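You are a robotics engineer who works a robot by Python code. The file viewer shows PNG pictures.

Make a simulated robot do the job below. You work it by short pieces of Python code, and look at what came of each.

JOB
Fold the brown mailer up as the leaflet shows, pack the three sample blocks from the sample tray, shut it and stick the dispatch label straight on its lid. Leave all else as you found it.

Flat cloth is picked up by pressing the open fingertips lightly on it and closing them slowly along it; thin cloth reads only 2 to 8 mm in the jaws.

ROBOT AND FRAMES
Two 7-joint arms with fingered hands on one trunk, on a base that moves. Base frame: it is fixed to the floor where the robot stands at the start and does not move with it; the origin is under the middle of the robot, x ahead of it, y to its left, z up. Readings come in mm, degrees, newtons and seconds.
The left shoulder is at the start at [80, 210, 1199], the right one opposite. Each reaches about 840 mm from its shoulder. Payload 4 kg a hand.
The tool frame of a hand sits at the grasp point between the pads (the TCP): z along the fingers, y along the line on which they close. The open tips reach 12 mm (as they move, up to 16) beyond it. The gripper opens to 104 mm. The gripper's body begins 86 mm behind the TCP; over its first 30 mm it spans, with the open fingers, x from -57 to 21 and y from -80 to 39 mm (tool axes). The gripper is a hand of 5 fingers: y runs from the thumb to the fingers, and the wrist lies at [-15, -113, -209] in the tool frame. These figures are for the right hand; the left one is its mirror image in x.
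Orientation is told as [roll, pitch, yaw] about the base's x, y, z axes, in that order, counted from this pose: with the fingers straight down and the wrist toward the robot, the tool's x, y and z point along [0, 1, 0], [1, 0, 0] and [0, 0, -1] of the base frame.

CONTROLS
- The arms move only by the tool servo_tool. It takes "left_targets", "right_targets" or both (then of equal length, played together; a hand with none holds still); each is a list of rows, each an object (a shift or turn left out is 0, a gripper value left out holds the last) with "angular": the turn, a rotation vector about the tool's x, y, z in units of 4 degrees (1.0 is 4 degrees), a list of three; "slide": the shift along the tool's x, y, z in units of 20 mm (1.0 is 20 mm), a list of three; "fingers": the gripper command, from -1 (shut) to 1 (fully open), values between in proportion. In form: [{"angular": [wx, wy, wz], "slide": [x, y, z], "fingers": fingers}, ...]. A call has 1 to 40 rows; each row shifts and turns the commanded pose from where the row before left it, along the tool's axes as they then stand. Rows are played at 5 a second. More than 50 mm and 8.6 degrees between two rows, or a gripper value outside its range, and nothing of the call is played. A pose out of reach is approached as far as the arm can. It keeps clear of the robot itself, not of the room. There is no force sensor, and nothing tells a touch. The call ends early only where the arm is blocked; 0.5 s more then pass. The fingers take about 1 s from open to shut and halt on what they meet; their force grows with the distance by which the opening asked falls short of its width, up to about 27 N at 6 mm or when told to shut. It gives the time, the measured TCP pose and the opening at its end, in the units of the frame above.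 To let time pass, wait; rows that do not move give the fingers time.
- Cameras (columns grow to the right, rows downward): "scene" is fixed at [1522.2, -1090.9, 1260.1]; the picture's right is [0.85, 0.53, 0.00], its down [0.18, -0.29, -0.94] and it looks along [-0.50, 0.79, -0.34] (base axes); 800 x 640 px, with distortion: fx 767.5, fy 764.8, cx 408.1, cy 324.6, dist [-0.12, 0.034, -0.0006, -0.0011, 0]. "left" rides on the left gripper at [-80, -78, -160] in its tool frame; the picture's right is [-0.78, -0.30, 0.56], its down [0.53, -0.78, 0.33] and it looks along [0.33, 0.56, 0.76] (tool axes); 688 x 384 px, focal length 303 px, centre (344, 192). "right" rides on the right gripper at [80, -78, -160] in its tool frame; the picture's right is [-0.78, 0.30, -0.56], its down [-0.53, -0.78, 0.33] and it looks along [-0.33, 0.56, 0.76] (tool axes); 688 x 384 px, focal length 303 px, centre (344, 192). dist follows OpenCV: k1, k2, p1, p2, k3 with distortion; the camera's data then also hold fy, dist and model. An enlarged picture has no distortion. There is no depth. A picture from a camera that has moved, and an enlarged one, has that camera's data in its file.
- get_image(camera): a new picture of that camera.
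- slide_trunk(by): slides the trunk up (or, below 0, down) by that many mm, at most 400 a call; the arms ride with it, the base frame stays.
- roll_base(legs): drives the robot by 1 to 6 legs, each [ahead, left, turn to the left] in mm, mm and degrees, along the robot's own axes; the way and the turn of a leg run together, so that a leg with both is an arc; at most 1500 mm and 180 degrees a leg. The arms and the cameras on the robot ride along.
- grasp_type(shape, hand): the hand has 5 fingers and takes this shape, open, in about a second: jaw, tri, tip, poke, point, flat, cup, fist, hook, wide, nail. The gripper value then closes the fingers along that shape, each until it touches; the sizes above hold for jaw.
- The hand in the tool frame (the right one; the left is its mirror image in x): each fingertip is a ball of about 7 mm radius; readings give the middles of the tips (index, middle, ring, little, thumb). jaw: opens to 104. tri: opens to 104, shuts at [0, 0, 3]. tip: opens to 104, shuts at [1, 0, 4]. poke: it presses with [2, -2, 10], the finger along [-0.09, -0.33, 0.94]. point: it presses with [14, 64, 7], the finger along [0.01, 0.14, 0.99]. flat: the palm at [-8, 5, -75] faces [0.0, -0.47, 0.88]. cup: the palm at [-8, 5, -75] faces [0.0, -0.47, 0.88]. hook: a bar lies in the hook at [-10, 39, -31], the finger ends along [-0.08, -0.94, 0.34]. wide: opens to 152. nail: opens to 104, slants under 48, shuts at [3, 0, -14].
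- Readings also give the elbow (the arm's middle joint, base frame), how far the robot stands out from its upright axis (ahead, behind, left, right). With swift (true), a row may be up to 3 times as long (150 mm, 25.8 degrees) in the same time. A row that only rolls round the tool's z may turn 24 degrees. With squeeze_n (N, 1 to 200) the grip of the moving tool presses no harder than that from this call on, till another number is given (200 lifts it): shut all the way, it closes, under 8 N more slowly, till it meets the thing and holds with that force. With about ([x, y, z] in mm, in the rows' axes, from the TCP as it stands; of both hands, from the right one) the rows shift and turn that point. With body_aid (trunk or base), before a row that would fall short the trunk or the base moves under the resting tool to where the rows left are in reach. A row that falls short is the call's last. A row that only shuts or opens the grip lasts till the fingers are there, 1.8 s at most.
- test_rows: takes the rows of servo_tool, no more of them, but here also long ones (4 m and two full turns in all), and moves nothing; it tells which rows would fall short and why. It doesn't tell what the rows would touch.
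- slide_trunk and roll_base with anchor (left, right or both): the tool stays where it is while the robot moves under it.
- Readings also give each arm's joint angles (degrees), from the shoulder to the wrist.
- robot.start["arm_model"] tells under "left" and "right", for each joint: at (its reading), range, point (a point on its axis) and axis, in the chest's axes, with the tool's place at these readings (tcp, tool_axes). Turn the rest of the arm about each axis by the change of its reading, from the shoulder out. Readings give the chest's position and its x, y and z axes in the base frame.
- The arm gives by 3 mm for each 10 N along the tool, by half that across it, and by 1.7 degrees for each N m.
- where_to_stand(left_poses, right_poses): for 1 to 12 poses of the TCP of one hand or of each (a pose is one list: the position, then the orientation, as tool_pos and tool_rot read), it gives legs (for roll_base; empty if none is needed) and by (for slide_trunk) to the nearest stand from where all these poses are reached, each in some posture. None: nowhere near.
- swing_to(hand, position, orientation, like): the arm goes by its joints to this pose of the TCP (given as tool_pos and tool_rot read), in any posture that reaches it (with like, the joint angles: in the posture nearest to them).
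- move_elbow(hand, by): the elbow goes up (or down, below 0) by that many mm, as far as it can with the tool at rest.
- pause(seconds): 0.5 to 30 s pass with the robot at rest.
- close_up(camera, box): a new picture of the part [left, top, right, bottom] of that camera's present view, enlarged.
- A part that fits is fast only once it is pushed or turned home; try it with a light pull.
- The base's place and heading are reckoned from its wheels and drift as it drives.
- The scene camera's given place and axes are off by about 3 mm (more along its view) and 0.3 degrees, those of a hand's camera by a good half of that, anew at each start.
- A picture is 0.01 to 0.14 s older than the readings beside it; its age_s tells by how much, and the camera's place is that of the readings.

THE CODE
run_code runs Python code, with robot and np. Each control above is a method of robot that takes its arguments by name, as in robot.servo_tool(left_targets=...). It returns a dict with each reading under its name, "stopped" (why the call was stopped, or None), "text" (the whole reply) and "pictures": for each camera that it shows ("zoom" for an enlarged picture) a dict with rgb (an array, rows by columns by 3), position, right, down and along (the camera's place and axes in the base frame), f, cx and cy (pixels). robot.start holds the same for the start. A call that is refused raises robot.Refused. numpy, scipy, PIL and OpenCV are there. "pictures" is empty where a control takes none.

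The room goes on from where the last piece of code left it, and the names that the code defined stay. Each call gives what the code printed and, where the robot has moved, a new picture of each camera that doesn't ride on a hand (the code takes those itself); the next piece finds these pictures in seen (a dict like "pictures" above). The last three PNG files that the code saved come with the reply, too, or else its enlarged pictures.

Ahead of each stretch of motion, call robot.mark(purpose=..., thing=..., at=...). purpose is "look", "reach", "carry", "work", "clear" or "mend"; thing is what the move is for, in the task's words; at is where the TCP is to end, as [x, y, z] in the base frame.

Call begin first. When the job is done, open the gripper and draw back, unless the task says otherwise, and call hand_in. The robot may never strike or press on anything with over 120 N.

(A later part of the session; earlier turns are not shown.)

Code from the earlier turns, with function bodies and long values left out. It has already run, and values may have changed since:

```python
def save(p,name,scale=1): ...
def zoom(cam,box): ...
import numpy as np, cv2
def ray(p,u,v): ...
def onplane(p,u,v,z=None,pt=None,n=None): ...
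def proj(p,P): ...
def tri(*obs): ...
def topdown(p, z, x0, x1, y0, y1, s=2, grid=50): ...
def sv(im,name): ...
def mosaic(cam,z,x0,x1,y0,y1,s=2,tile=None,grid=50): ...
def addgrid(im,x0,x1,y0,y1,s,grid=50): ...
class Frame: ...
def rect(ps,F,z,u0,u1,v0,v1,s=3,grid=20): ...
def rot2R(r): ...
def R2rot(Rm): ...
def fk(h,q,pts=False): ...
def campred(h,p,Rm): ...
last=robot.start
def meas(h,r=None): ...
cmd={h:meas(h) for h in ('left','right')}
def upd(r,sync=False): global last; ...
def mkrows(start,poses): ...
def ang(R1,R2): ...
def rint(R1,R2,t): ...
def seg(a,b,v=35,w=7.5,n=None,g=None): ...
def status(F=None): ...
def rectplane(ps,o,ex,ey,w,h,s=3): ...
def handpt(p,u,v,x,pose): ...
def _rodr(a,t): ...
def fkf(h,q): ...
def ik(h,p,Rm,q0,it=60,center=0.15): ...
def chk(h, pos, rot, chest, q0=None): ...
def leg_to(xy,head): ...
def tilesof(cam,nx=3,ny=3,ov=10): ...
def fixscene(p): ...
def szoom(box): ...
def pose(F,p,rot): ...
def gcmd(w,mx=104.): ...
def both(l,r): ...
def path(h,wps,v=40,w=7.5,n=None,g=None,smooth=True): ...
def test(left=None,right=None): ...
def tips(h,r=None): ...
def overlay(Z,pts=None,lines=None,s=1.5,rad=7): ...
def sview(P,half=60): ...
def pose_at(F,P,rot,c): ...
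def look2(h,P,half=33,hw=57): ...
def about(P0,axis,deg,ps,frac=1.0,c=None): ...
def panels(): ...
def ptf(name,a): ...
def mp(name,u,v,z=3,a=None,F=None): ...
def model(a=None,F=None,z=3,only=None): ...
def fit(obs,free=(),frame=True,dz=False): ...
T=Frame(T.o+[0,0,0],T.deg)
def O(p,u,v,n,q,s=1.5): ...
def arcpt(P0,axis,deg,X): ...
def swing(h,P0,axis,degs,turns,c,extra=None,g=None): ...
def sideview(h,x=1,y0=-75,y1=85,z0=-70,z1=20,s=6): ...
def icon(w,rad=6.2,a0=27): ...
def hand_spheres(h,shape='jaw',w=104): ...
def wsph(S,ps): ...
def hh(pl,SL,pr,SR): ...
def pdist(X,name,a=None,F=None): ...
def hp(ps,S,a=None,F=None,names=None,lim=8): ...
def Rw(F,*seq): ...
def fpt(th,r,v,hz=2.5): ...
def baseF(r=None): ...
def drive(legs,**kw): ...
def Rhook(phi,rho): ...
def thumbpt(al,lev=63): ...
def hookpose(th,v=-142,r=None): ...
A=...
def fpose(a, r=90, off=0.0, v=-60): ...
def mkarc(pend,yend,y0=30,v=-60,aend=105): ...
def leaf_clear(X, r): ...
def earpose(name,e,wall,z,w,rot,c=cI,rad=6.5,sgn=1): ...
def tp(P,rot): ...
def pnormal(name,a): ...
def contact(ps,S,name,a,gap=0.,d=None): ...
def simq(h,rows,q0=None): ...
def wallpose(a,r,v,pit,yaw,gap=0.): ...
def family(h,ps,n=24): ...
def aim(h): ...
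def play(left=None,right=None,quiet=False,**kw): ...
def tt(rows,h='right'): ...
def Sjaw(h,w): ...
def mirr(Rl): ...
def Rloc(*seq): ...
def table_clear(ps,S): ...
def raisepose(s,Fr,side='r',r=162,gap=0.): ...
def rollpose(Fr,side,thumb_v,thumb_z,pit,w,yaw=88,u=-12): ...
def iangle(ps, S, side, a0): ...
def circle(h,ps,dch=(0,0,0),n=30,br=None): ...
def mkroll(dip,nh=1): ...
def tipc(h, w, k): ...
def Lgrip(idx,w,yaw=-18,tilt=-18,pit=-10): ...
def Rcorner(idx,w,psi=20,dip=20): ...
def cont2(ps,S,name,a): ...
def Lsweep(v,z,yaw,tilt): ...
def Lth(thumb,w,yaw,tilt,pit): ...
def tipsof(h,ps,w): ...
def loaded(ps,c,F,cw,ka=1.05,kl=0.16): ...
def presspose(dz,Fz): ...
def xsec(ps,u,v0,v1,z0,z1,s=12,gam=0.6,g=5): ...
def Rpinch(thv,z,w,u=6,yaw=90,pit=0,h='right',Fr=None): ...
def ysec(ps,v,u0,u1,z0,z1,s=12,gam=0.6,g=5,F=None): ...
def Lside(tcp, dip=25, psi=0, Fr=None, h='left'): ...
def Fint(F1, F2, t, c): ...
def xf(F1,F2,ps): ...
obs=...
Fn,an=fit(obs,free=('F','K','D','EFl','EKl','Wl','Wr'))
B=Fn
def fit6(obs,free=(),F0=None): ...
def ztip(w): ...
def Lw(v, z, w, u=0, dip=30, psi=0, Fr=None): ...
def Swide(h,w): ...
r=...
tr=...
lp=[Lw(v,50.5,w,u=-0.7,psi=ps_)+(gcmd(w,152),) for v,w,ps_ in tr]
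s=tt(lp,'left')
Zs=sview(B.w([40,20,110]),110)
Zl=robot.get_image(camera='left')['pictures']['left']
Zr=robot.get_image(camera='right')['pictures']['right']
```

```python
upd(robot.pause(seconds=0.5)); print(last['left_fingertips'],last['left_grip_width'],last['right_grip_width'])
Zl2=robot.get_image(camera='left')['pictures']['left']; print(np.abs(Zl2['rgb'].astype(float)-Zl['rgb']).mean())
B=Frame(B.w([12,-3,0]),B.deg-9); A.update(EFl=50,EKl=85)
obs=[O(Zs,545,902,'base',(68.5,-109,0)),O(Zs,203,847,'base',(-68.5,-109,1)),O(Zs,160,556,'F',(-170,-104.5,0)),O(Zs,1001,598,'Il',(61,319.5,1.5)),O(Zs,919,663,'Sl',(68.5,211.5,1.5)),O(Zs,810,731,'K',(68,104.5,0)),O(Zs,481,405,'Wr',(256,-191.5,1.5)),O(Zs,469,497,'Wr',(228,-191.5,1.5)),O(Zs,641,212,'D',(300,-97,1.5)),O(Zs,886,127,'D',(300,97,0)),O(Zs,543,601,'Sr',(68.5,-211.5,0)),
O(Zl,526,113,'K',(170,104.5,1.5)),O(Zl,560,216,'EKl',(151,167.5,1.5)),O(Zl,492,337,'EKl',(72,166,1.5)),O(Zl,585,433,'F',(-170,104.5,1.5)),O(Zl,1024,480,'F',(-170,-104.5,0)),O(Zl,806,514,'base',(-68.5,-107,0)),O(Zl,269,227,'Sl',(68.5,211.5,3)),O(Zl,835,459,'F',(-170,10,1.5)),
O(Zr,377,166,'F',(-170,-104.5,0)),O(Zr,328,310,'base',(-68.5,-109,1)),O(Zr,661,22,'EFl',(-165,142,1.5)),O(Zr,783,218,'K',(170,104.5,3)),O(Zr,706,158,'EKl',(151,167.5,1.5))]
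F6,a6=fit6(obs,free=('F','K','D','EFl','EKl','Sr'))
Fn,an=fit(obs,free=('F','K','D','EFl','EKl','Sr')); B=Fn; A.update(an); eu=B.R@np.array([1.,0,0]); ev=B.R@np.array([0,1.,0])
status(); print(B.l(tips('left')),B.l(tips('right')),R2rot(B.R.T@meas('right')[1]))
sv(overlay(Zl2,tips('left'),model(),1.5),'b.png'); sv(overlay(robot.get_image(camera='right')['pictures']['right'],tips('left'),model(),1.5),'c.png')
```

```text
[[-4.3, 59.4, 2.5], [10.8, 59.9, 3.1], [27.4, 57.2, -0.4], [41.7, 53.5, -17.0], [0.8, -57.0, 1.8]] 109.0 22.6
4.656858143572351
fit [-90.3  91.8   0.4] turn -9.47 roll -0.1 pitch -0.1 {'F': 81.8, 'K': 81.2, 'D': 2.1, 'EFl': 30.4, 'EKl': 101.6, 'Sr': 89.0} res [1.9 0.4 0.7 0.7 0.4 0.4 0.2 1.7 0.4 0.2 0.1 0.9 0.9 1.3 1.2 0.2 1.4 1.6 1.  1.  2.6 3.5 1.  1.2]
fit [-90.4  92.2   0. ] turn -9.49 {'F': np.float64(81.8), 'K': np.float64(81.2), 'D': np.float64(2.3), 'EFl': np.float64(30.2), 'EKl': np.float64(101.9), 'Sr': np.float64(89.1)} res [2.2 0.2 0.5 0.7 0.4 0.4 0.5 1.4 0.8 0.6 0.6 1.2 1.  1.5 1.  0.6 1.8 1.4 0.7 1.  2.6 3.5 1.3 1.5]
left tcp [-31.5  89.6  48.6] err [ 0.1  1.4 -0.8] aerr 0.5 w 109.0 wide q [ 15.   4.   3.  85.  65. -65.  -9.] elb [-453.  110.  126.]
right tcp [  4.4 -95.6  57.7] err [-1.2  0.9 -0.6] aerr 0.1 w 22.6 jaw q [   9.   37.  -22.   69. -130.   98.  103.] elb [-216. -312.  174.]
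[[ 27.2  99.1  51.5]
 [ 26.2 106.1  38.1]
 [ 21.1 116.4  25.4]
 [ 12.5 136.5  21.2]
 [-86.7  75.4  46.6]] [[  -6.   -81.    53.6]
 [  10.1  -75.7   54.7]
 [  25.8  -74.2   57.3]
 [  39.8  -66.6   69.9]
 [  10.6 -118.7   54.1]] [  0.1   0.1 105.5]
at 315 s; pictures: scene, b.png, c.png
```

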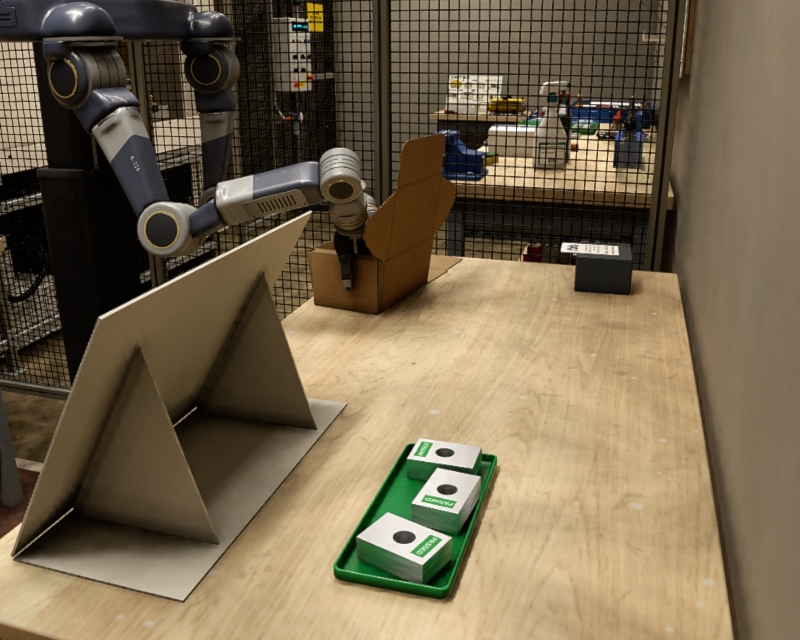

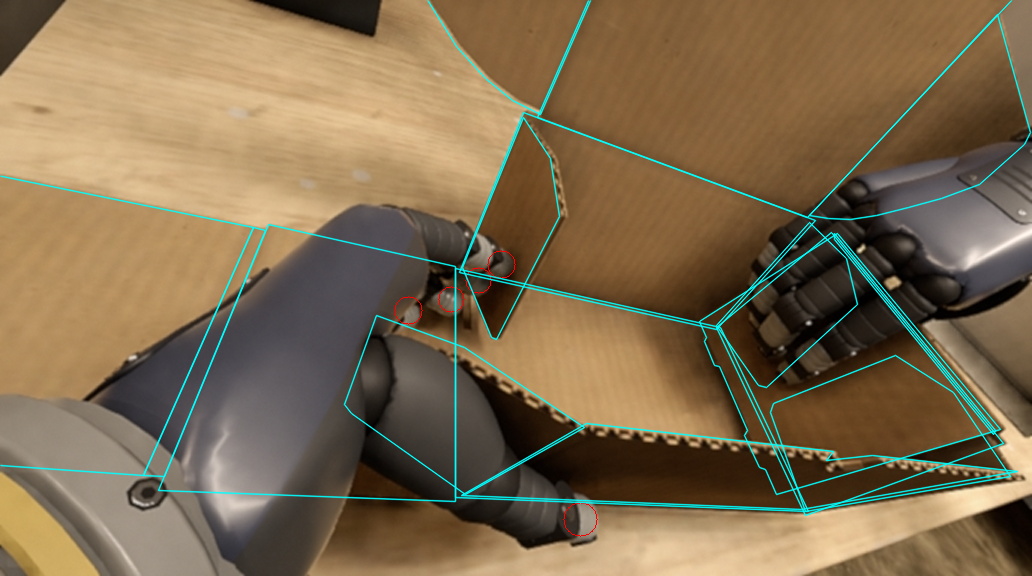

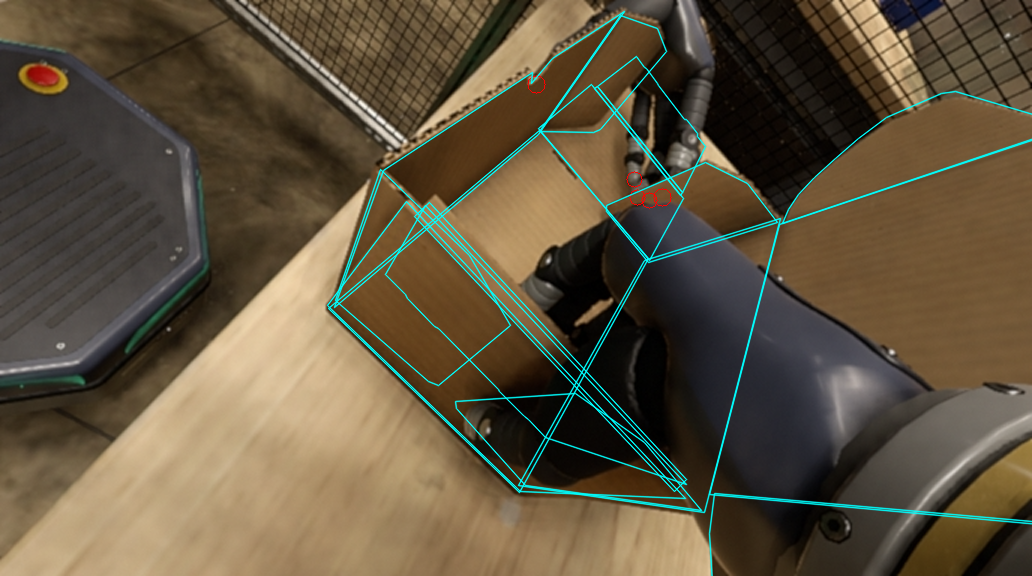

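```python
def Lwt(th,w,psi,dip=30,Fr=None):
    Fr=Fr or B; Rm=Lside([0,0,0],dip,psi,Fr)[1]; return (Fr.w(th)-Rm@np.array([0.4,-(w/2+7.5),ztip(w)]),Rm)
def widx(ps,w): return B.l(ps[0]+ps[1]@np.array([-6,w/2+7,ztip(w)])).round(1)
tr=[([-91,74,47],109,11),([-89,73,47],109,8.5),([-88,73,47],109,6.5),([-88,73,47],109,6.5),([-87,88,47],112,7.5),([-86,103,47],120,9),([-85,108,47],136,7),([-84,110,47],152,4),([-83.5,109,47],152,2),([-83.3,104,47],152,0.5),([-83.3,99,47],152,0),([-83.5,96,47],152,0)]
lp=[Lwt(th,w,ps_)+(gcmd(w,152),) for th,w,ps_ in tr]
print(B.l(cmd['left'][0]).round(1))
for r,t in zip(lp,tr): print(B.l(r[0]).round(1),widx(r,t[1]))
s=tt(lp,'left'); print(s)
if 'every' in s:
    robot.mark(purpose='work',thing='back left ear: fold past square; then hold front and back walls',at=lp[-1][0].tolist())
    play(left=lp); print(B.l(tips('left')),B.l(tips('right')))
    a2=dict(A,EKl=88)
    Zl=robot.get_image(camera='left')['pictures']['left']; sv(overlay(Zl,tips('left'),model(a2,z=0),1.5),'b.png')
    Zs=sview(B.w([60,100,60]),55); sv(overlay(Zs,tips('left'),model(a2,z=0),s=1.2),'a.png')
```

```text
[-31.6  88.2  49.4]
[-30.4  87.   48.2] [30.8 94.4 52.5]
[-27.9  83.4  48.2] [33.6 88.1 52.5]
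[-26.5  81.2  48.2] [35.1 83.8 52.5]
[-26.5  81.2  48.2] [35.1 83.8 52.5]
[-24.1  96.8  47.8] [ 38.8 101.3  52.5]
[-19.1 112.2  46.7] [ 47.3 120.9  52.5]
[ -9.3 111.   43.8] [ 64.8 123.2  52.5]
[  0.2 103.5  40.3] [ 82.3 118.4  52.5]
[ 0.4 99.6 40.3] [ 83.  111.6  52.5]
[ 0.3 92.4 40.3] [ 83.2 102.3  52.5]
[ 0.2 86.7 40.3] [83.2 95.8 52.5]
[-0.  83.7 40.3] [83.  92.8 52.5]
every row is in reach
left tcp [ 0.8 87.1 40.5] err [0.8 3.4 0.2] aerr 0.6 w 152.0 wide q [ 15.  18.   2.  67.  67. -75. -18.] elb [-386.  140.  133.]
right tcp [  6.2 -97.9  58.4] err [ 0.6 -1.3  0.1] aerr 0.3 w 24.3 jaw q [   9.   37.  -22.   69. -130.   98.  103.] elb [-216. -312.  174.]
[[ 82.7  97.7  53.3]
 [ 83.9 103.8  37.7]
 [ 83.4 115.   26.4]
 [ 78.2 142.5  19.5]
 [-83.8 101.4  47.7]] [[  -4.2  -83.2   54.3]
 [  12.   -77.9   55.3]
 [  27.7  -76.5   58. ]
 [  42.1  -64.1   71.2]
 [  11.7 -121.4   54.7]]
at 318 s; pictures: scene, b.png, a.png
```

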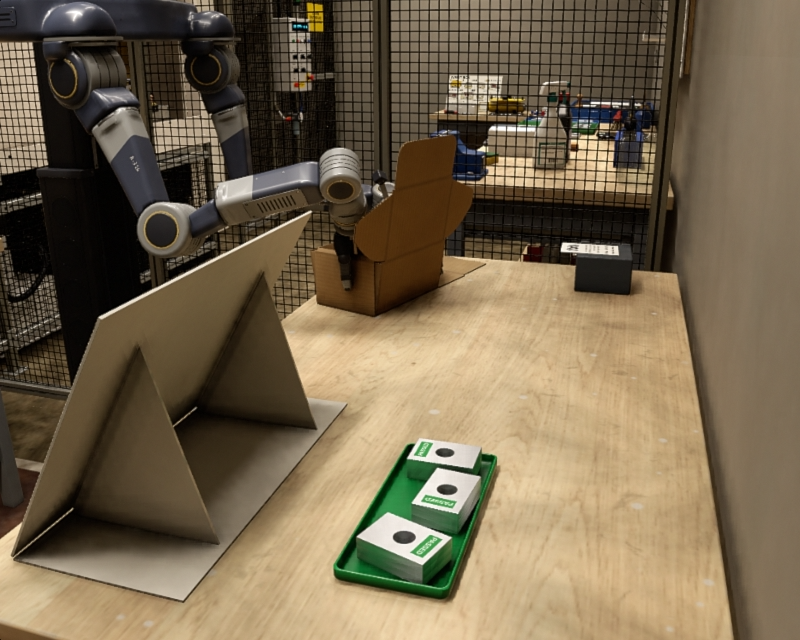

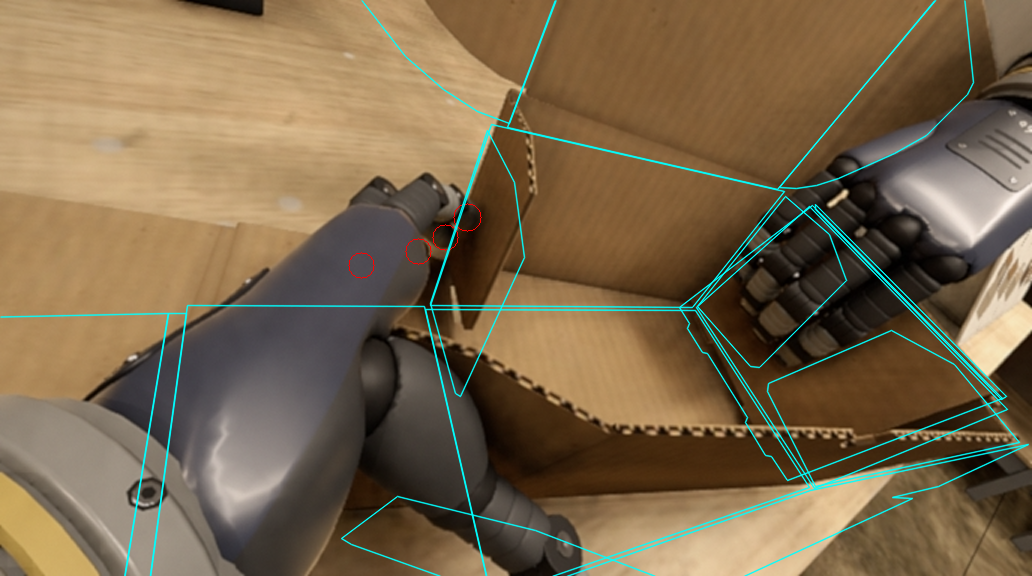

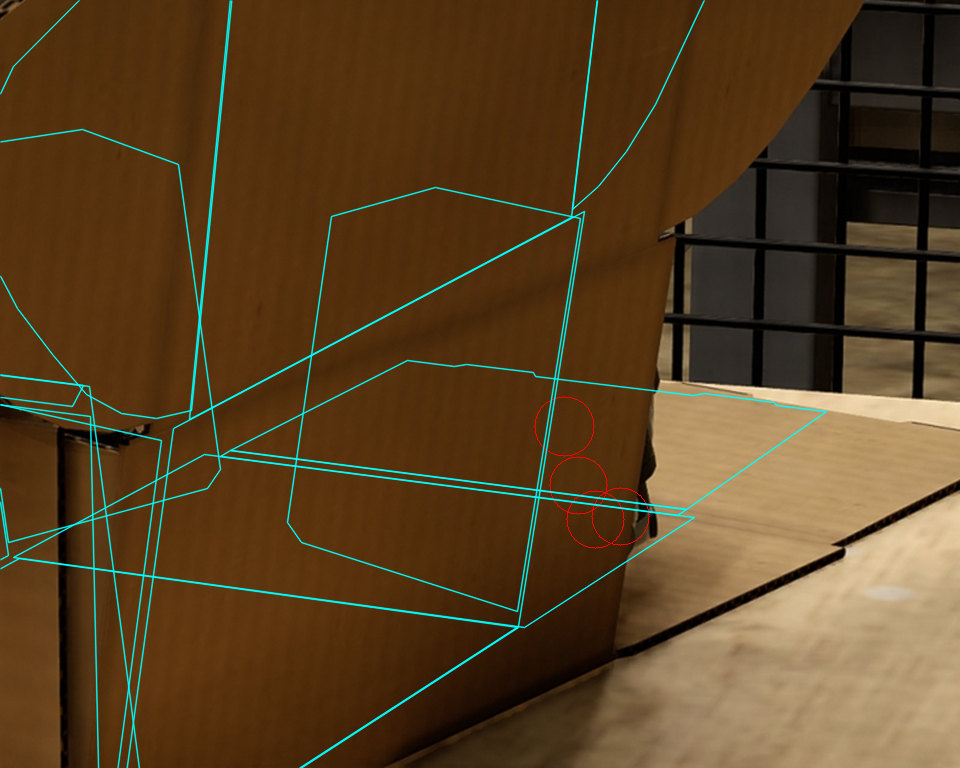

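```python
def Lwi(ix,w,psi,dip=30,Fr=None):
    Fr=Fr or B; Rm=Lside([0,0,0],dip,psi,Fr)[1]; return (Fr.w(ix)-Rm@np.array([-6,w/2+7,ztip(w)]),Rm)
def wth(ps,w,Fr=None): return (Fr or B).l(ps[0]+ps[1]@np.array([0.4,-(w/2+7.5),ztip(w)])).round(1)
cR=np.array([6,-104,0.]); X=B.w(cR)
def turned(deg):
    Fq=Frame(np.zeros(3),T.deg+deg); return Frame(X-Fq.R@cR,T.deg+deg)
Bnow=turned(-18.5); Bt=turned(5); print(T.l(Bnow.o),T.l(Bt.o))
p,Rm=cmd['left']; pre=Lwi([94,140,54],152,-18,Fr=Bt); print(wth(pre,152,Bt),ang(Rm,pre[1]),Bnow.l(p),Bnow.l(pre[0]))
wp=[(p+Bnow.R@[-3,30,4],Rm),(p+Bnow.R@[-22,66,6],Rm),pre]
lp=path('left',wp,v=22); A.update(EFl=32,EKl=86)
for r in lp: print(Bnow.l(r[0]).round(),[{k:v[0] for k,v in hp(r[:2],Swide('left',152),A,turned(d),lim=5).items()} for d in (-18.5,-8,5)])
s=tt(lp+[Lwi([84,95,53],152,-18,Fr=Bt)+(None,)]+[Lwi([83,95,53],152,x,Fr=Bt)+(None,) for x in (-12,-6,0)],'left'); print(s)
if 'every' in s:
    robot.mark(purpose='mend',thing='mailer: bring it in line and hold it firmly',at=pre[0].tolist())
    rp=[cmd['right']+(None,)]*3+[cmd['right']+(gcmd(12),)]+[cmd['right']+(-1,)]*(len(lp)-3)
    play(lp,rp); upd(robot.pause(seconds=0.6)); B=Bt; eu=B.R@np.array([1.,0,0]); ev=B.R@np.array([0,1.,0]); print(B.l(tips('left')),B.l(tips('right')),last['right_grip_width'])
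    Zl=robot.get_image(camera='left')['pictures']['left']; sv(overlay(Zl,tips('left'),model(),1.5),'b.png')
    Zs=sview(B.w([20,20,110]),110); sv(overlay(Zs,lines=model(z=0),s=1.5),'a.png')
    Zr=robot.get_image(camera='right')['pictures']['right']; sv(overlay(Zr,tips('left'),model(z=0),1.5),'c.png')
```

```text
[-74.3  89.1   0. ] [-116.6   91.7    0. ]
[-63.4 194.5  48.5] 3.514176759236375 [-29.3  80.4  40.3] [-92.3 137.8  41.8]
[-31.  99.  43.] [{}, {'F': 4.3, 'K': 3.5, 'EFl': -9.7, 'EKl': 2.9}, {}]
[-36. 117.  45.] [{}, {'EFl': -7.9}, {}]
[-45. 134.  46.] [{}, {}, {}]
[-56. 146.  46.] [{}, {}, {}]
[-74. 142.  44.] [{}, {}, {}]
[-92. 138.  42.] [{'EFl': 2.8}, {}, {}]
every row is in reach
left tcp [-52.8 149.7  40.2] err [ 0.4 -0.5 -1.6] aerr 0.4 w 151.5 wide q [ 26.  19.   5.  66.  65. -90. -24.] elb [-386.  156.  137.]
right tcp [  3.3 -97.   57.1] err [-2.3 -0.4 -1.2] aerr 0.2 w 14.3 jaw q [   9.   37.  -22.   69. -129.   98.  103.] elb [-216. -312.  174.]
[[ 92.3 139.9  52.7]
 [ 96.7 146.   37.3]
 [ 99.7 156.9  26. ]
 [104.1 184.3  20. ]
 [-63.  194.9  47.7]] [[   1.6  -80.1   53.5]
 [  15.6  -82.8   54.6]
 [  32.5  -86.6   58.5]
 [  47.2  -76.9   70.4]
 [   8.4 -105.4   56.8]] 14.2
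at 321 s; pictures: scene, b.png, a.png, c.png
```

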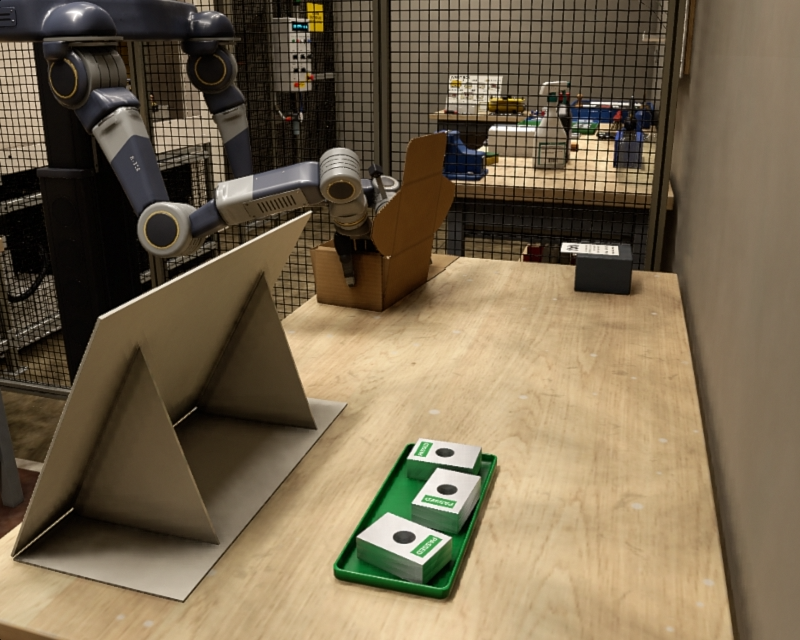

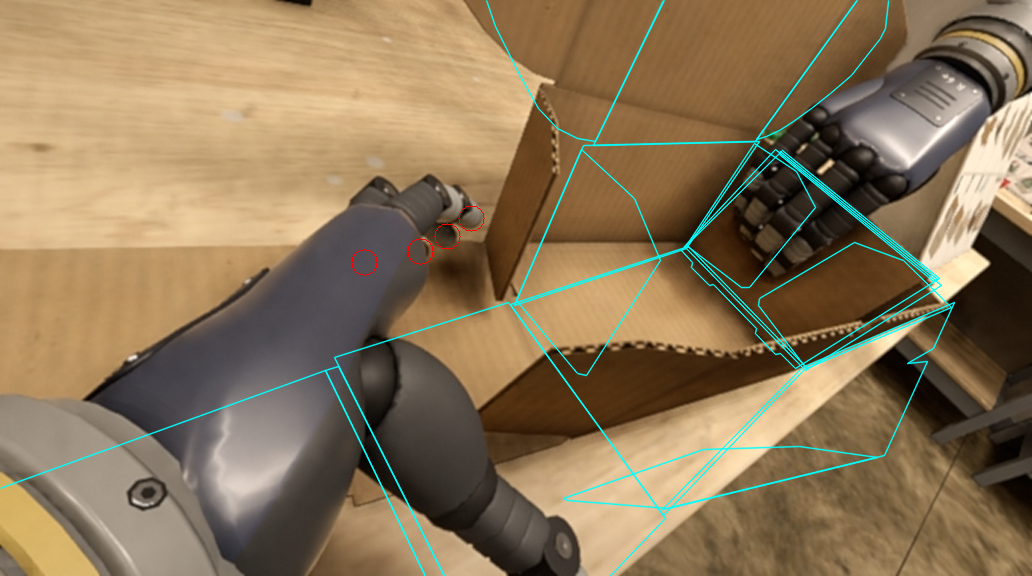

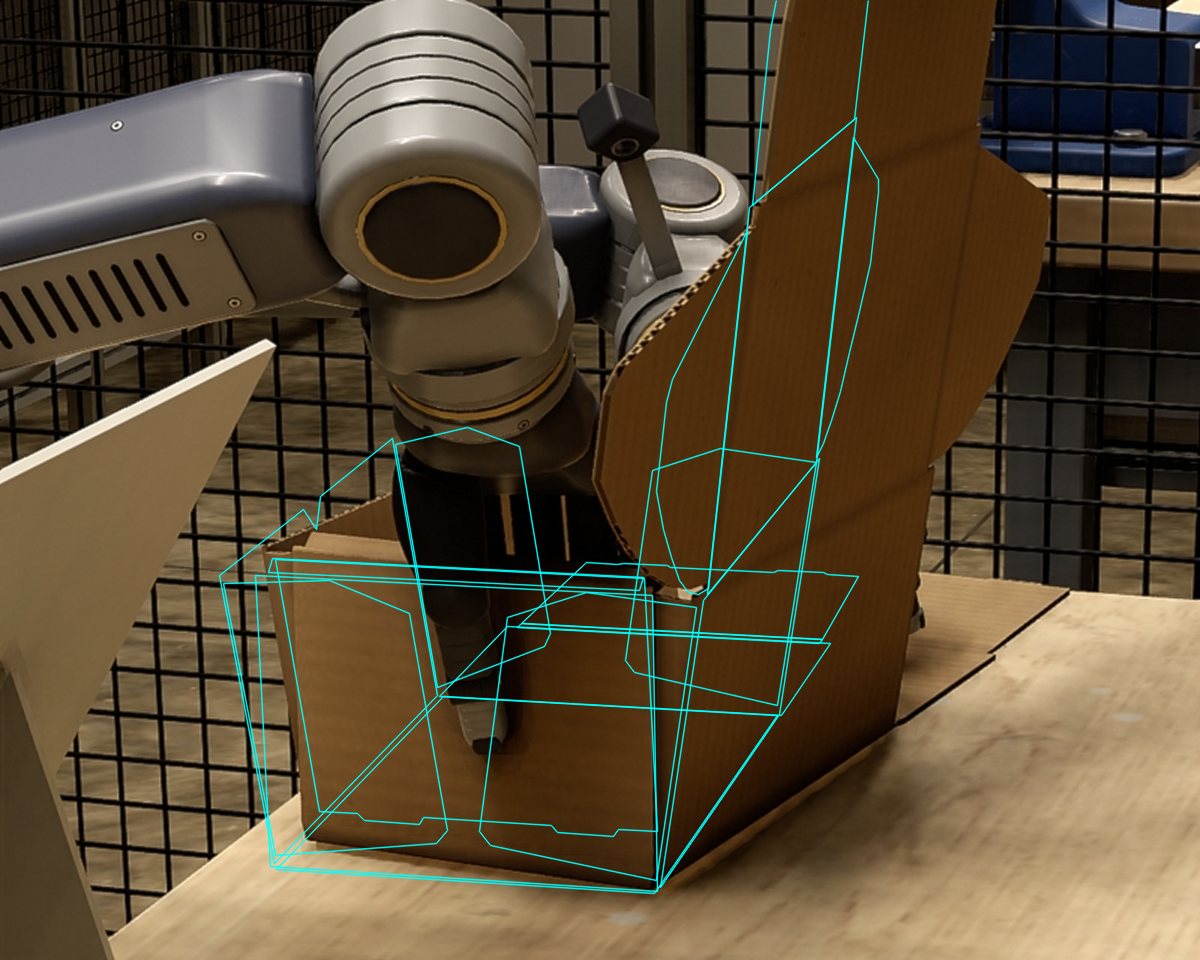

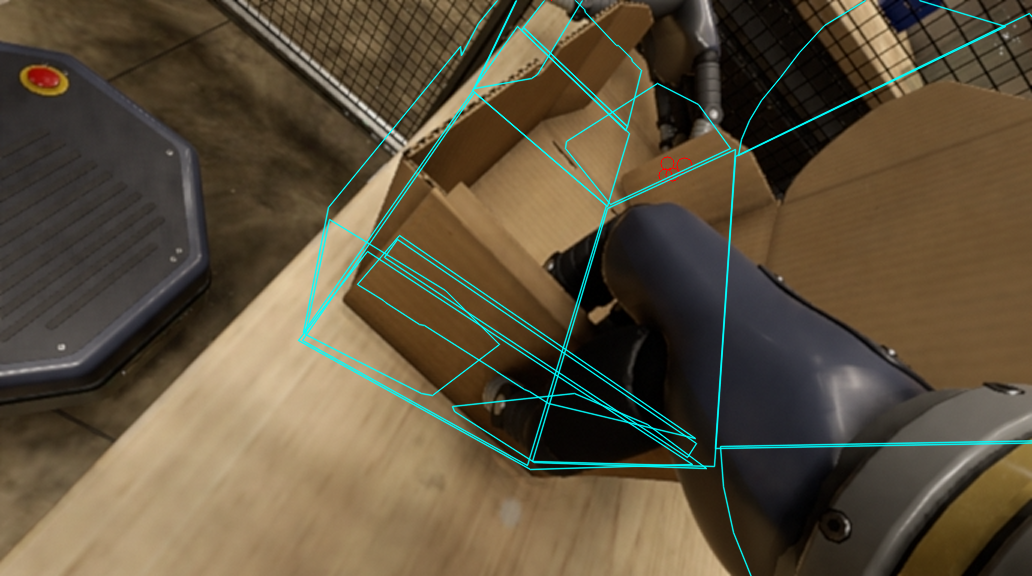

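```python
B=Frame(B.w([22,3,0]),B.deg-13)
obs=[O(Zs,657,891,'base',(68.5,-109,0)),O(Zs,304,838,'base',(-68.5,-109,1)),O(Zs,263,548,'F',(-170,-104.5,0)),O(Zs,1069,592,'Il',(61,319.5,1.5)),O(Zs,996,658,'Sl',(68.5,211.5,1.5)),O(Zs,897,724,'K',(68,104.5,0)),O(Zs,608,385,'Wr',(256,-191.5,1.5)),O(Zs,593,482,'Wr',(228,-191.5,1.5)),O(Zs,756,203,'D',(300,-97,1.5)),O(Zs,979,125,'D',(300,97,0)),
O(Zl,541,86,'K',(170,104.5,1.5)),O(Zl,555,175,'EKl',(151,167.5,1.5)),O(Zl,499,298,'EKl',(72,166,1.5)),O(Zl,729,353,'F',(-170,104.5,1.5)),O(Zl,548,352,'EFl',(-151,167.5,1.5)),O(Zl,573,437,'base',(-68.5,105,0)),O(Zl,805,365,'base',(-68.5,-107,0)),
O(Zr,402,155,'F',(-170,-104.5,0)),O(Zr,343,298,'base',(-68.5,-109,1)),O(Zr,778,202,'K',(170,104.5,3)),O(Zr,641,3,'EFl',(-165,142,1.5))]
Fn,an=fit(obs,free=('F','K','D','EFl','EKl')); B=Fn; A.update(an); eu=B.R@np.array([1.,0,0]); ev=B.R@np.array([0,1.,0])
print(B.l(tips('left')),B.l(tips('right')),R2rot(B.R.T@meas('right')[1]))
sv(overlay(Zl,tips('left'),model(),1.5),'b.png')
for psi in (-10,-14,-18):
    ps=Lwi([84,94,53],152,psi); print(psi,wth(ps,152),hp(ps,Swide('left',152),lim=8),tt([ps+(None,)],'left'),simq('left',seg(cmd['left'],ps))[-1][0].round())
print(robot.start['arm_model']['left']['joints'][5]['range'] if 'joints' in robot.start['arm_model']['left'] else str(robot.start['arm_model']['left'])[:900])
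```

```text
fit [-90.  102.3   0. ] turn -7.57 {'F': np.float64(81.8), 'K': np.float64(81.5), 'D': np.float64(1.3), 'EFl': np.float64(14.6), 'EKl': np.float64(73.5)} res [ 3.   2.7  2.3  1.4  1.1  0.8  5.9  3.3  3.3  1.1  0.8  0.5  2.8  3.1  1.8  2.6 14.5  1.9  2.7  1.   2.9]
[[  34.7  142.6   52.7]
 [  37.7  149.5   37.3]
 [  38.2  160.8   26. ]
 [  36.6  188.5   20. ]
 [-128.9  162.5   47.7]] [[  -6.   -91.8   53.5]
 [   8.3  -91.5   54.6]
 [  25.6  -91.5   58.5]
 [  37.8  -78.9   70.4]
 [   6.2 -115.1   56.8]] [  0.2   0.  103.6]
-10 [-79.4 126.1  47.5] {'K': (-7.0, [-7, 75, -20]), 'EFl': (-7.4, [0, -76, -22]), 'EKl': (-7.5, [-8, 67, -26])} every row is in reach [ 23.  26.  -5.  57.  69. -82. -23.]
-14 [-76.8 137.4  47.5] {'K': (-6.6, [-7, 75, -20]), 'EFl': (-7.5, [0, -76, -22]), 'EKl': (-7.5, [-8, 67, -26])} every row is in reach [ 24.  30.  -7.  51.  70. -85. -26.]
-18 [-73.4 148.5  47.5] {'K': (-6.1, [-7, 75, -20]), 'EFl': (-8.4, [0, -76, -22]), 'EKl': (-7.2, [-8, 67, -26])} every row is in reach [ 24.  35.  -8.  45.  71. -88. -30.]
{'at': [2.37, 19.02, 6.01, 131.7, 3.58, -113.87, -6.16], 'range': [[-107.0, 107.0], [-66.0, 124.0], [-147.0, 147.0], [2.0, 147.0], [-164.0, 164.0], [-115.0, 115.0], [-172.0, 172.0]], 'point': [[77.2, 210.0, 70.3], [77.4, 210.0, 0.3], [106.9, 211.2, -84.8], [157.0, 211.2, -289.7], [185.7, 218.5, -196.2], [283.6, 238.5, -18.3], [325.9, 238.5, -74.1]], 'axis': [[-0.0022, 0.0, 1.0], [0.0413, -0.9991, 0.0001], [-0.3277, -0.0134, 0.9447], [0.1398, -0.9896, 0.0344], [-0.4797, -0.0981, -0.8719], [0.0855, -0.9942, 0.0648], [-0.6044, 0.0, 0.7966]], 'slides': [False, False, False, False, False, False, False], 'tcp': [397.7, 223.5, -227.2], 'tool_axes': [[0.0, 1.0, 0.0], [1.0, 0.0, 0.0033], [0.0033, 0.0, -1.0]]}
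at 321 s; pictures: scene, b.png
```

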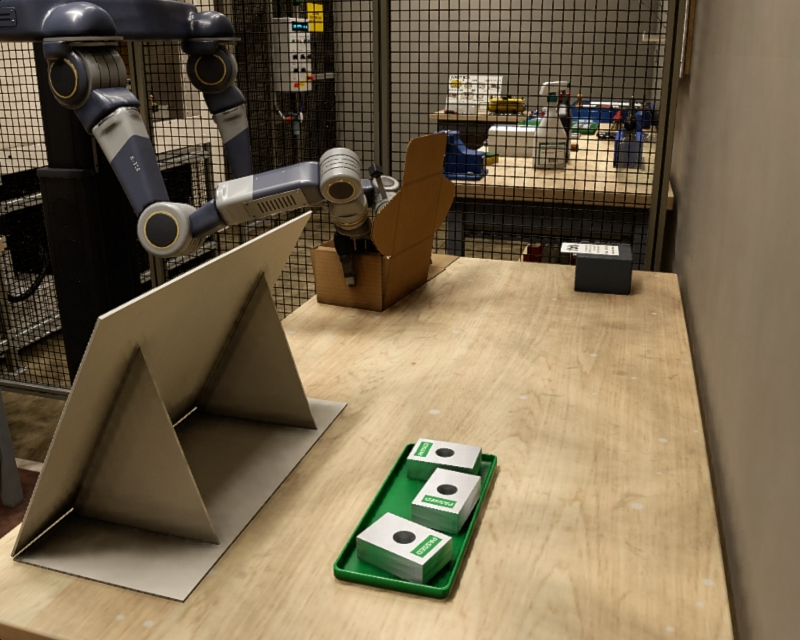

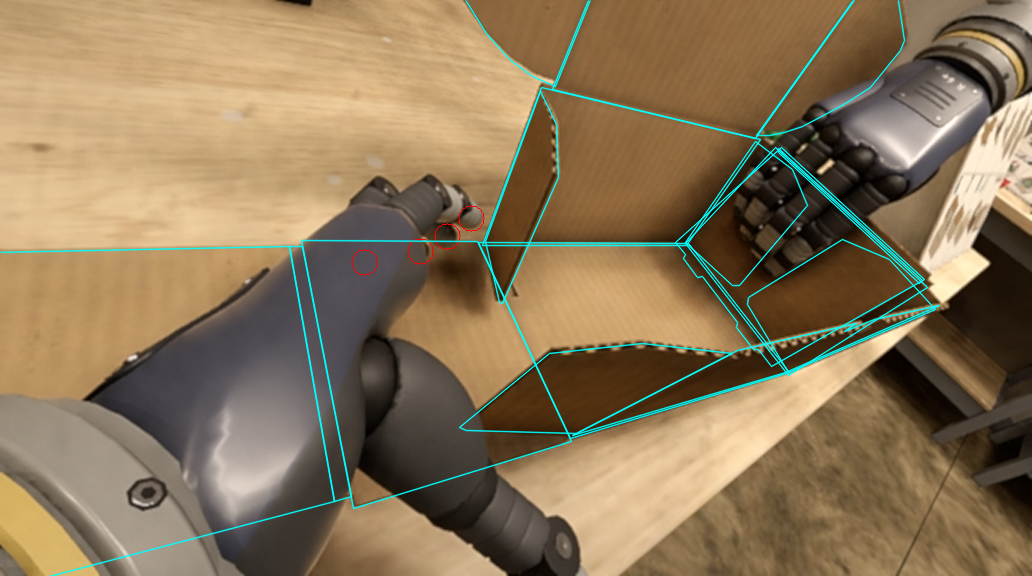

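```python
wp=[Lwi([66,143,54],152,-14),Lwi([87,128,54],152,-20)]
lp=path('left',wp,v=20,w=4.5)
for ix,ps_ in (([87,116,54],-20),([86.5,105,54],-20),([86,96,54],-20),([85,91,54],-18),([84.5,90,54],-14),([84,90,54],-10),([83.5,90,54],-6.5),([83,90,54],-3.5),([83,90,54],-1.5)): lp.append(Lwi(ix,152,ps_)+(None,))
for r in lp: print(widx(r,152),wth(r,152),{k:v[0] for k,v in hp(r[:2],Swide('left',152),lim=3).items()})
s=tt(lp,'left'); print(s)
if 'every' in s:
    robot.mark(purpose='reach',thing='front and back walls of the mailer, left end',at=lp[-1][0].tolist())
    play(left=lp); print(B.l(tips('left')),B.l(tips('right')))
    a2=dict(A,EFl=45)
    Zl=robot.get_image(camera='left')['pictures']['left']; sv(overlay(Zl,tips('left'),model(a2,z=0),1.5),'b.png')
    Zs=sview(B.w([60,100,60]),55); sv(overlay(Zs,tips('left'),model(a2,z=0),s=1.2),'a.png')
```

```text
[ 49.2 143.   54. ] [-114.8  172.4   48.5] {}
[ 61.7 143.   54. ] [-100.   182.8   48.5] {}
[ 74.4 137.1  54. ] [-84.5 187.   48.5] {}
[ 87. 128.  54.] [-68.4 188.   48.5] {}
[ 87. 116.  54.] [-68.4 176.   48.5] {}
[ 86.5 105.   54. ] [-68.9 165.   48.5] {'K': 1.3, 'EFl': -6.4, 'EKl': 0.6}
[86. 96. 54.] [-69.4 156.   48.5] {'K': -4.1, 'EFl': -9.0, 'EKl': -4.3}
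[85. 91. 54.] [-72.4 145.5  48.5] {'K': -5.4, 'EFl': -9.0, 'EKl': -7.5}
[84.5 90.  54. ] [-76.3 133.4  48.5] {'K': -6.2, 'EFl': -9.0, 'EKl': -6.8}
[84. 90. 54.] [-79.4 122.1  48.5] {'K': -7.0, 'EFl': -8.5, 'EKl': -8.0}
[83.5 90.  54. ] [-81.6 112.   48.5] {'F': 1.9, 'K': -7.0, 'EFl': -8.5, 'EKl': -8.0}
[83. 90. 54.] [-83.  103.4  48.5] {'F': -4.1, 'K': -7.0, 'EFl': -8.9, 'EKl': -8.5}
[83. 90. 54.] [-83.4  97.6  48.5] {'F': -9.0, 'K': -7.0, 'EFl': -8.1, 'EKl': -8.5}
every row is in reach
left tcp [ 1.4 83.  42.2] err [ 1.6 -0.   0.4] aerr 0.6 w 151.5 wide q [ 14.  18.   5.  68.  66. -76. -18.] elb [-378.  139.  133.]
right tcp [   1.4 -106.8   57.4] err [-2.  -0.  -0.9] aerr 0.2 w 13.2 jaw q [   9.   37.  -22.   69. -130.   98.  103.] elb [-226. -315.  174.]
[[ 82.4  90.2  55.1]
 [ 84.9  97.2  39.8]
 [ 84.8 108.5  28.5]
 [ 81.2 136.   22.4]
 [-82.2  98.6  49.3]] [[  -9.3  -93.4   54.3]
 [   8.3  -91.5   54.6]
 [  26.1  -90.9   57.6]
 [  38.7  -80.6   69.6]
 [   4.2 -116.3   56.7]]
at 324 s; pictures: scene, b.png, a.png
```

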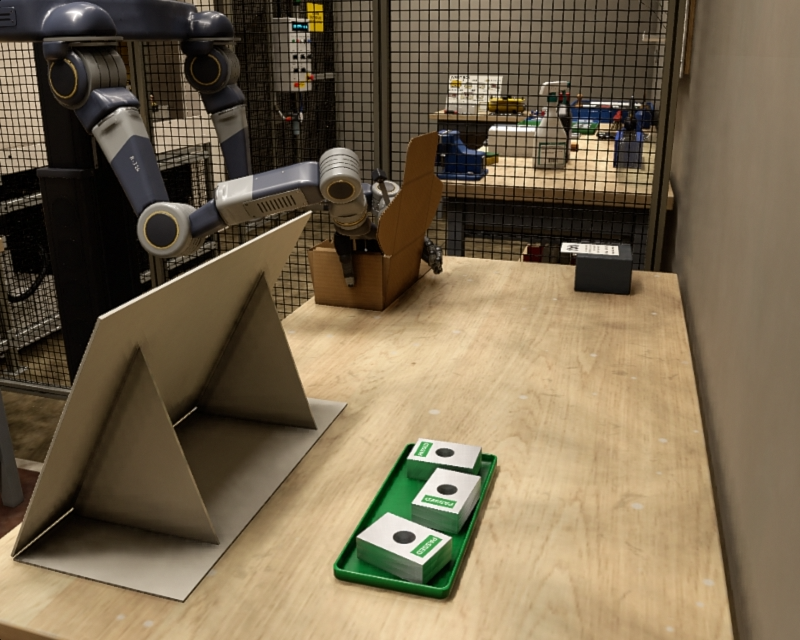

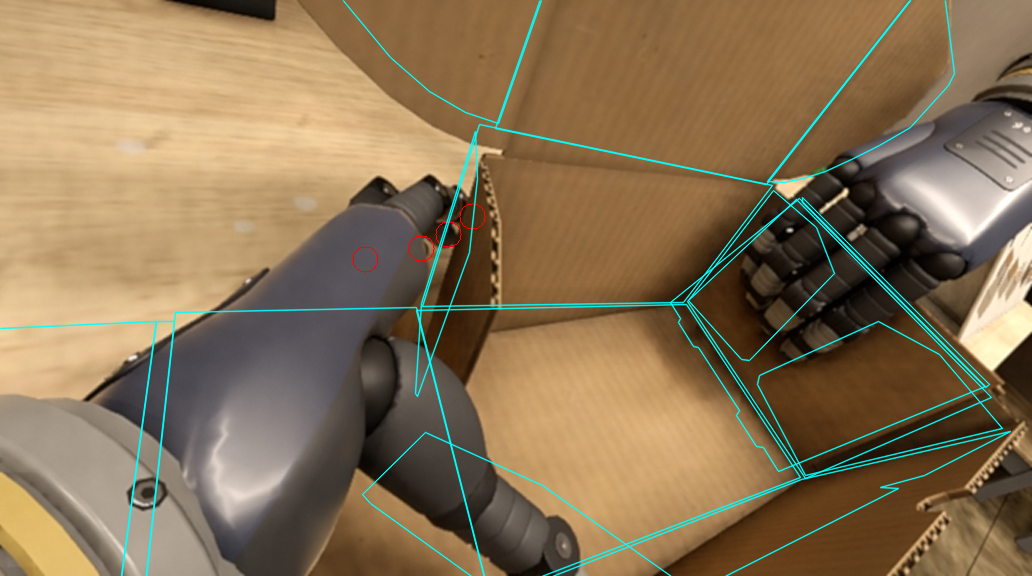

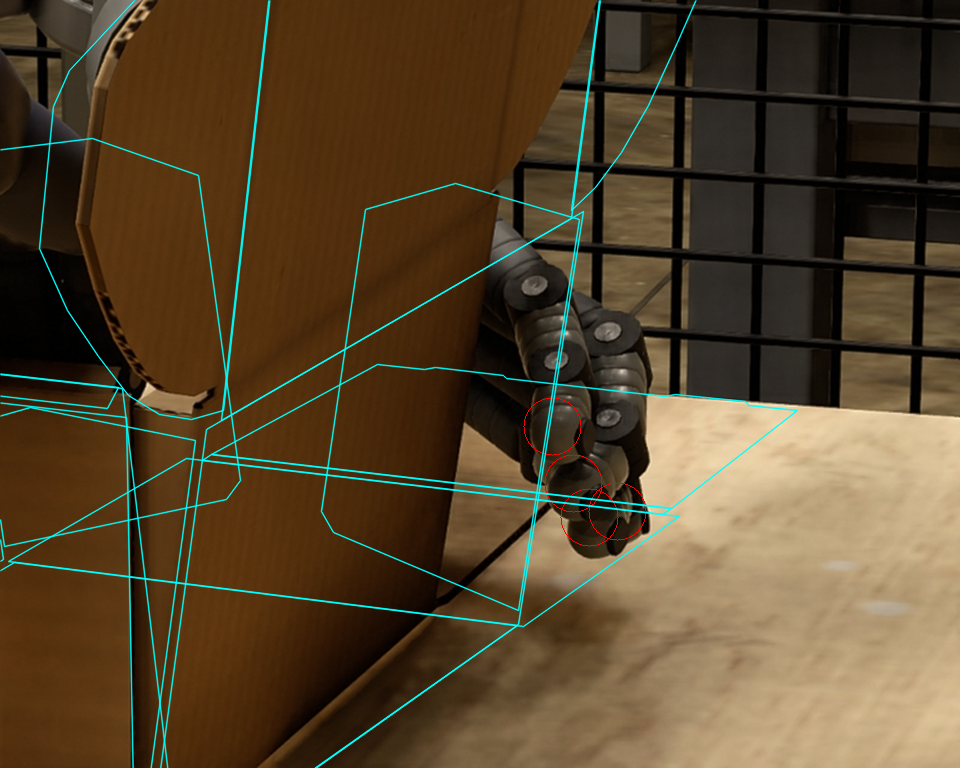

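```python
Zs=sview(B.w([10,20,110]),110); save(Zs,'a.png',1.5)
Zl=robot.get_image(camera='left')['pictures']['left']; save(Zl,'b.png',1.5)
Zr=robot.get_image(camera='right')['pictures']['right']; save(Zr,'c.png',1.5); print(last['left_fingertips'])
```

```text
[[-5.9, 80.9, -14.3], [11.0, 83.1, -12.9], [26.4, 82.5, -17.1], [45.2, 78.1, -37.9], [-0.3, -83.9, -15.2]]
at 324 s; pictures: a.png, b.png, c.png
```

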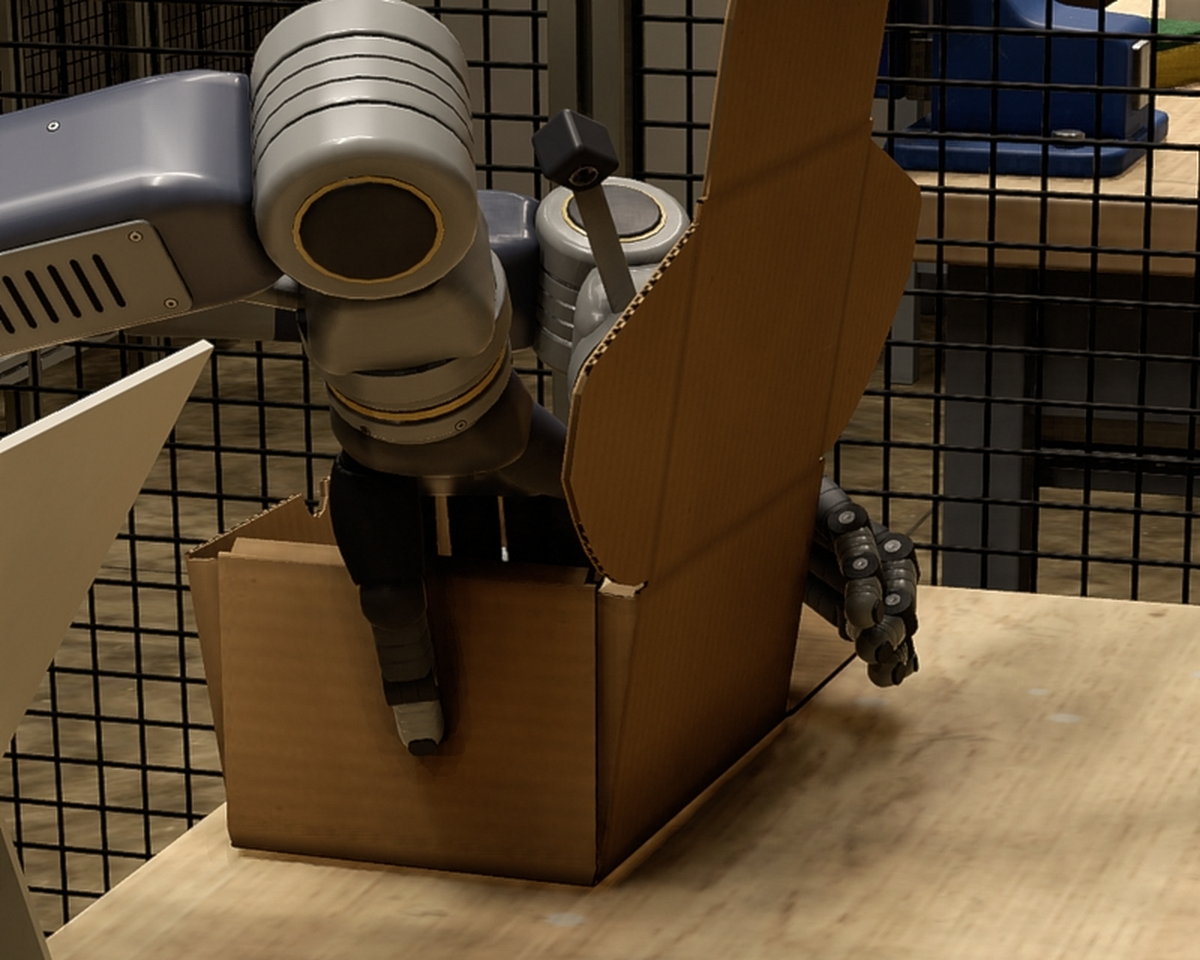

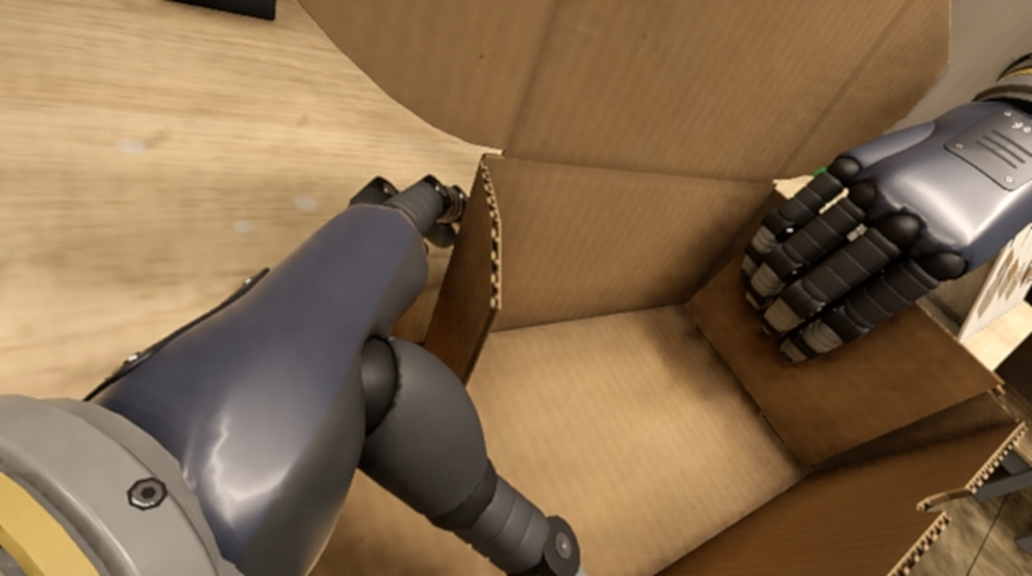

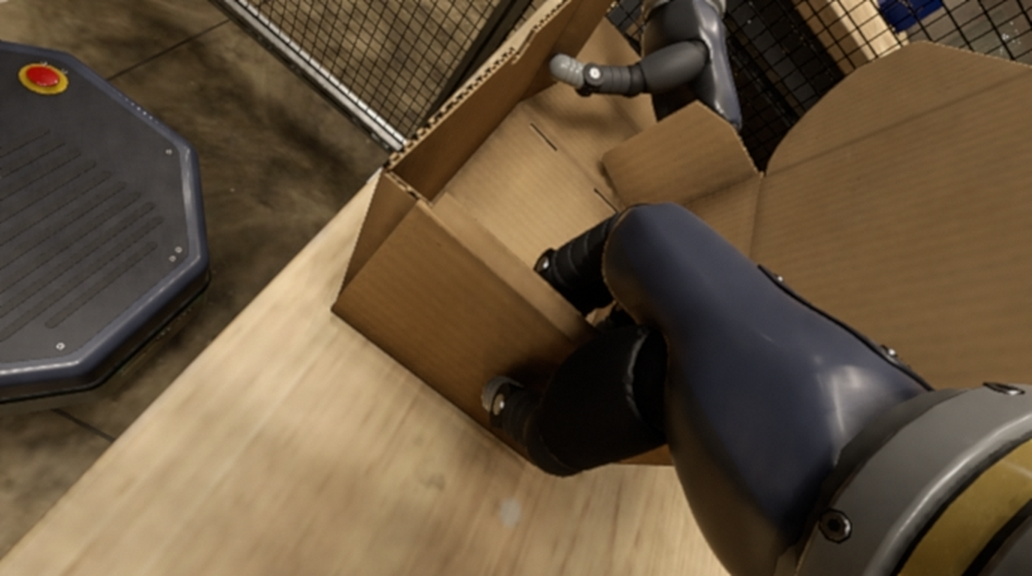

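```python
B=Frame(B.w([-14,-3,0]),B.deg+7); A.update(EFl=0)
obs=[O(Zs,596,885,'base',(68.5,-109,0)),O(Zs,232,846,'base',(-68.5,-109,1)),O(Zs,187,554,'F',(-170,-104.5,0)),O(Zs,786,717,'K',(68,104.5,0)),O(Zs,578,392,'Wr',(256,-191.5,1.5)),O(Zs,564,486,'Wr',(228,-191.5,1.5)),O(Zs,701,199,'D',(300,-97,1.5)),O(Zs,871,120,'D',(300,97,0)),O(Zs,597,585,'Sr',(68.5,-211.5,0)),O(Zs,302,494,'F',(-170,-10,1.5)),
O(Zl,485,155,'K',(170,104.5,1.5)),O(Zl,496,308,'EKl',(151,167.5,1.5)),O(Zl,1024,424,'F',(-170,-104.5,1.5)),O(Zl,945,517,'F',(-170,10,1.5)),O(Zl,810,474,'base',(-65.5,-100,3)),O(Zl,686,304,'base',(65.5,-100,3)),
O(Zr,385,168,'F',(-170,-104.5,0)),O(Zr,332,309,'base',(-68.5,-109,1)),O(Zr,762,172,'K',(170,104.5,3)),O(Zr,698,102,'EKl',(151,167.5,1.5)),O(Zr,532,124,'base',(-49,101.5,3)),O(Zr,557,149,'base',(-21,101.5,3))]
F6,a6=fit6(obs,free=('F','K','D','EKl','Sr'))
Fn,an=fit(obs,free=('F','K','D','EKl','Sr')); B=Fn; A.update(an); eu=B.R@np.array([1.,0,0]); ev=B.R@np.array([0,1.,0])
print(B.l(tips('left')),B.l(tips('right')),R2rot(B.R.T@meas('right')[1]))
def bright(Z,g=0.65,k=1.1): Z2=dict(Z); Z2['rgb']=np.clip((Z['rgb']/255.)**g*255*k,0,255).astype(np.uint8); return Z2
Zz=zoom('left',[430,190,590,325]); save(bright(Zz),'b.png',1.5)
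sv(overlay(Zr,tips('left'),model(a6,F6),1.5),'c.png')
Z3=zoom('left',[620,225,688,300]); save(bright(Z3),'a.png',1.5)
```

```text
fit [-102.1  102.     2.3] turn -2.13 roll -0.2 pitch -0.0 {'F': 82.3, 'K': 81.2, 'D': 0.8, 'EKl': 72.9, 'Sr': 90.5} res [1.3 0.9 0.4 2.2 0.5 1.8 0.9 1.3 0.1 0.9 0.9 0.5 0.5 1.4 0.8 2.3 1.6 2.7 0.7 1.5 1.3 1.1]
fit [-102.4  103.3    0. ] turn -2.20 {'F': np.float64(82.5), 'K': np.float64(80.8), 'D': np.float64(1.8), 'EKl': np.float64(73.8), 'Sr': np.float64(92.3)} res [3.1 1.7 2.  1.1 3.  1.3 3.5 0.8 1.9 1.2 2.1 0.8 3.  1.8 3.7 4.9 1.6 2.8 2.2 2.4 2.  1.7]
[[102.8  81.5  55.1]
 [106.   88.3  39.8]
 [106.9  99.6  28.5]
 [106.  127.3  22.4]
 [-60.2 105.3  49.3]] [[  -5.7  -92.6   54.3]
 [  12.   -92.4   54.6]
 [  29.8  -93.5   57.6]
 [  43.3  -84.4   69.6]
 [   5.7 -116.7   56.7]] [ 0.1  0.  98.3]
at 324 s; pictures: b.png, c.png, a.png
```

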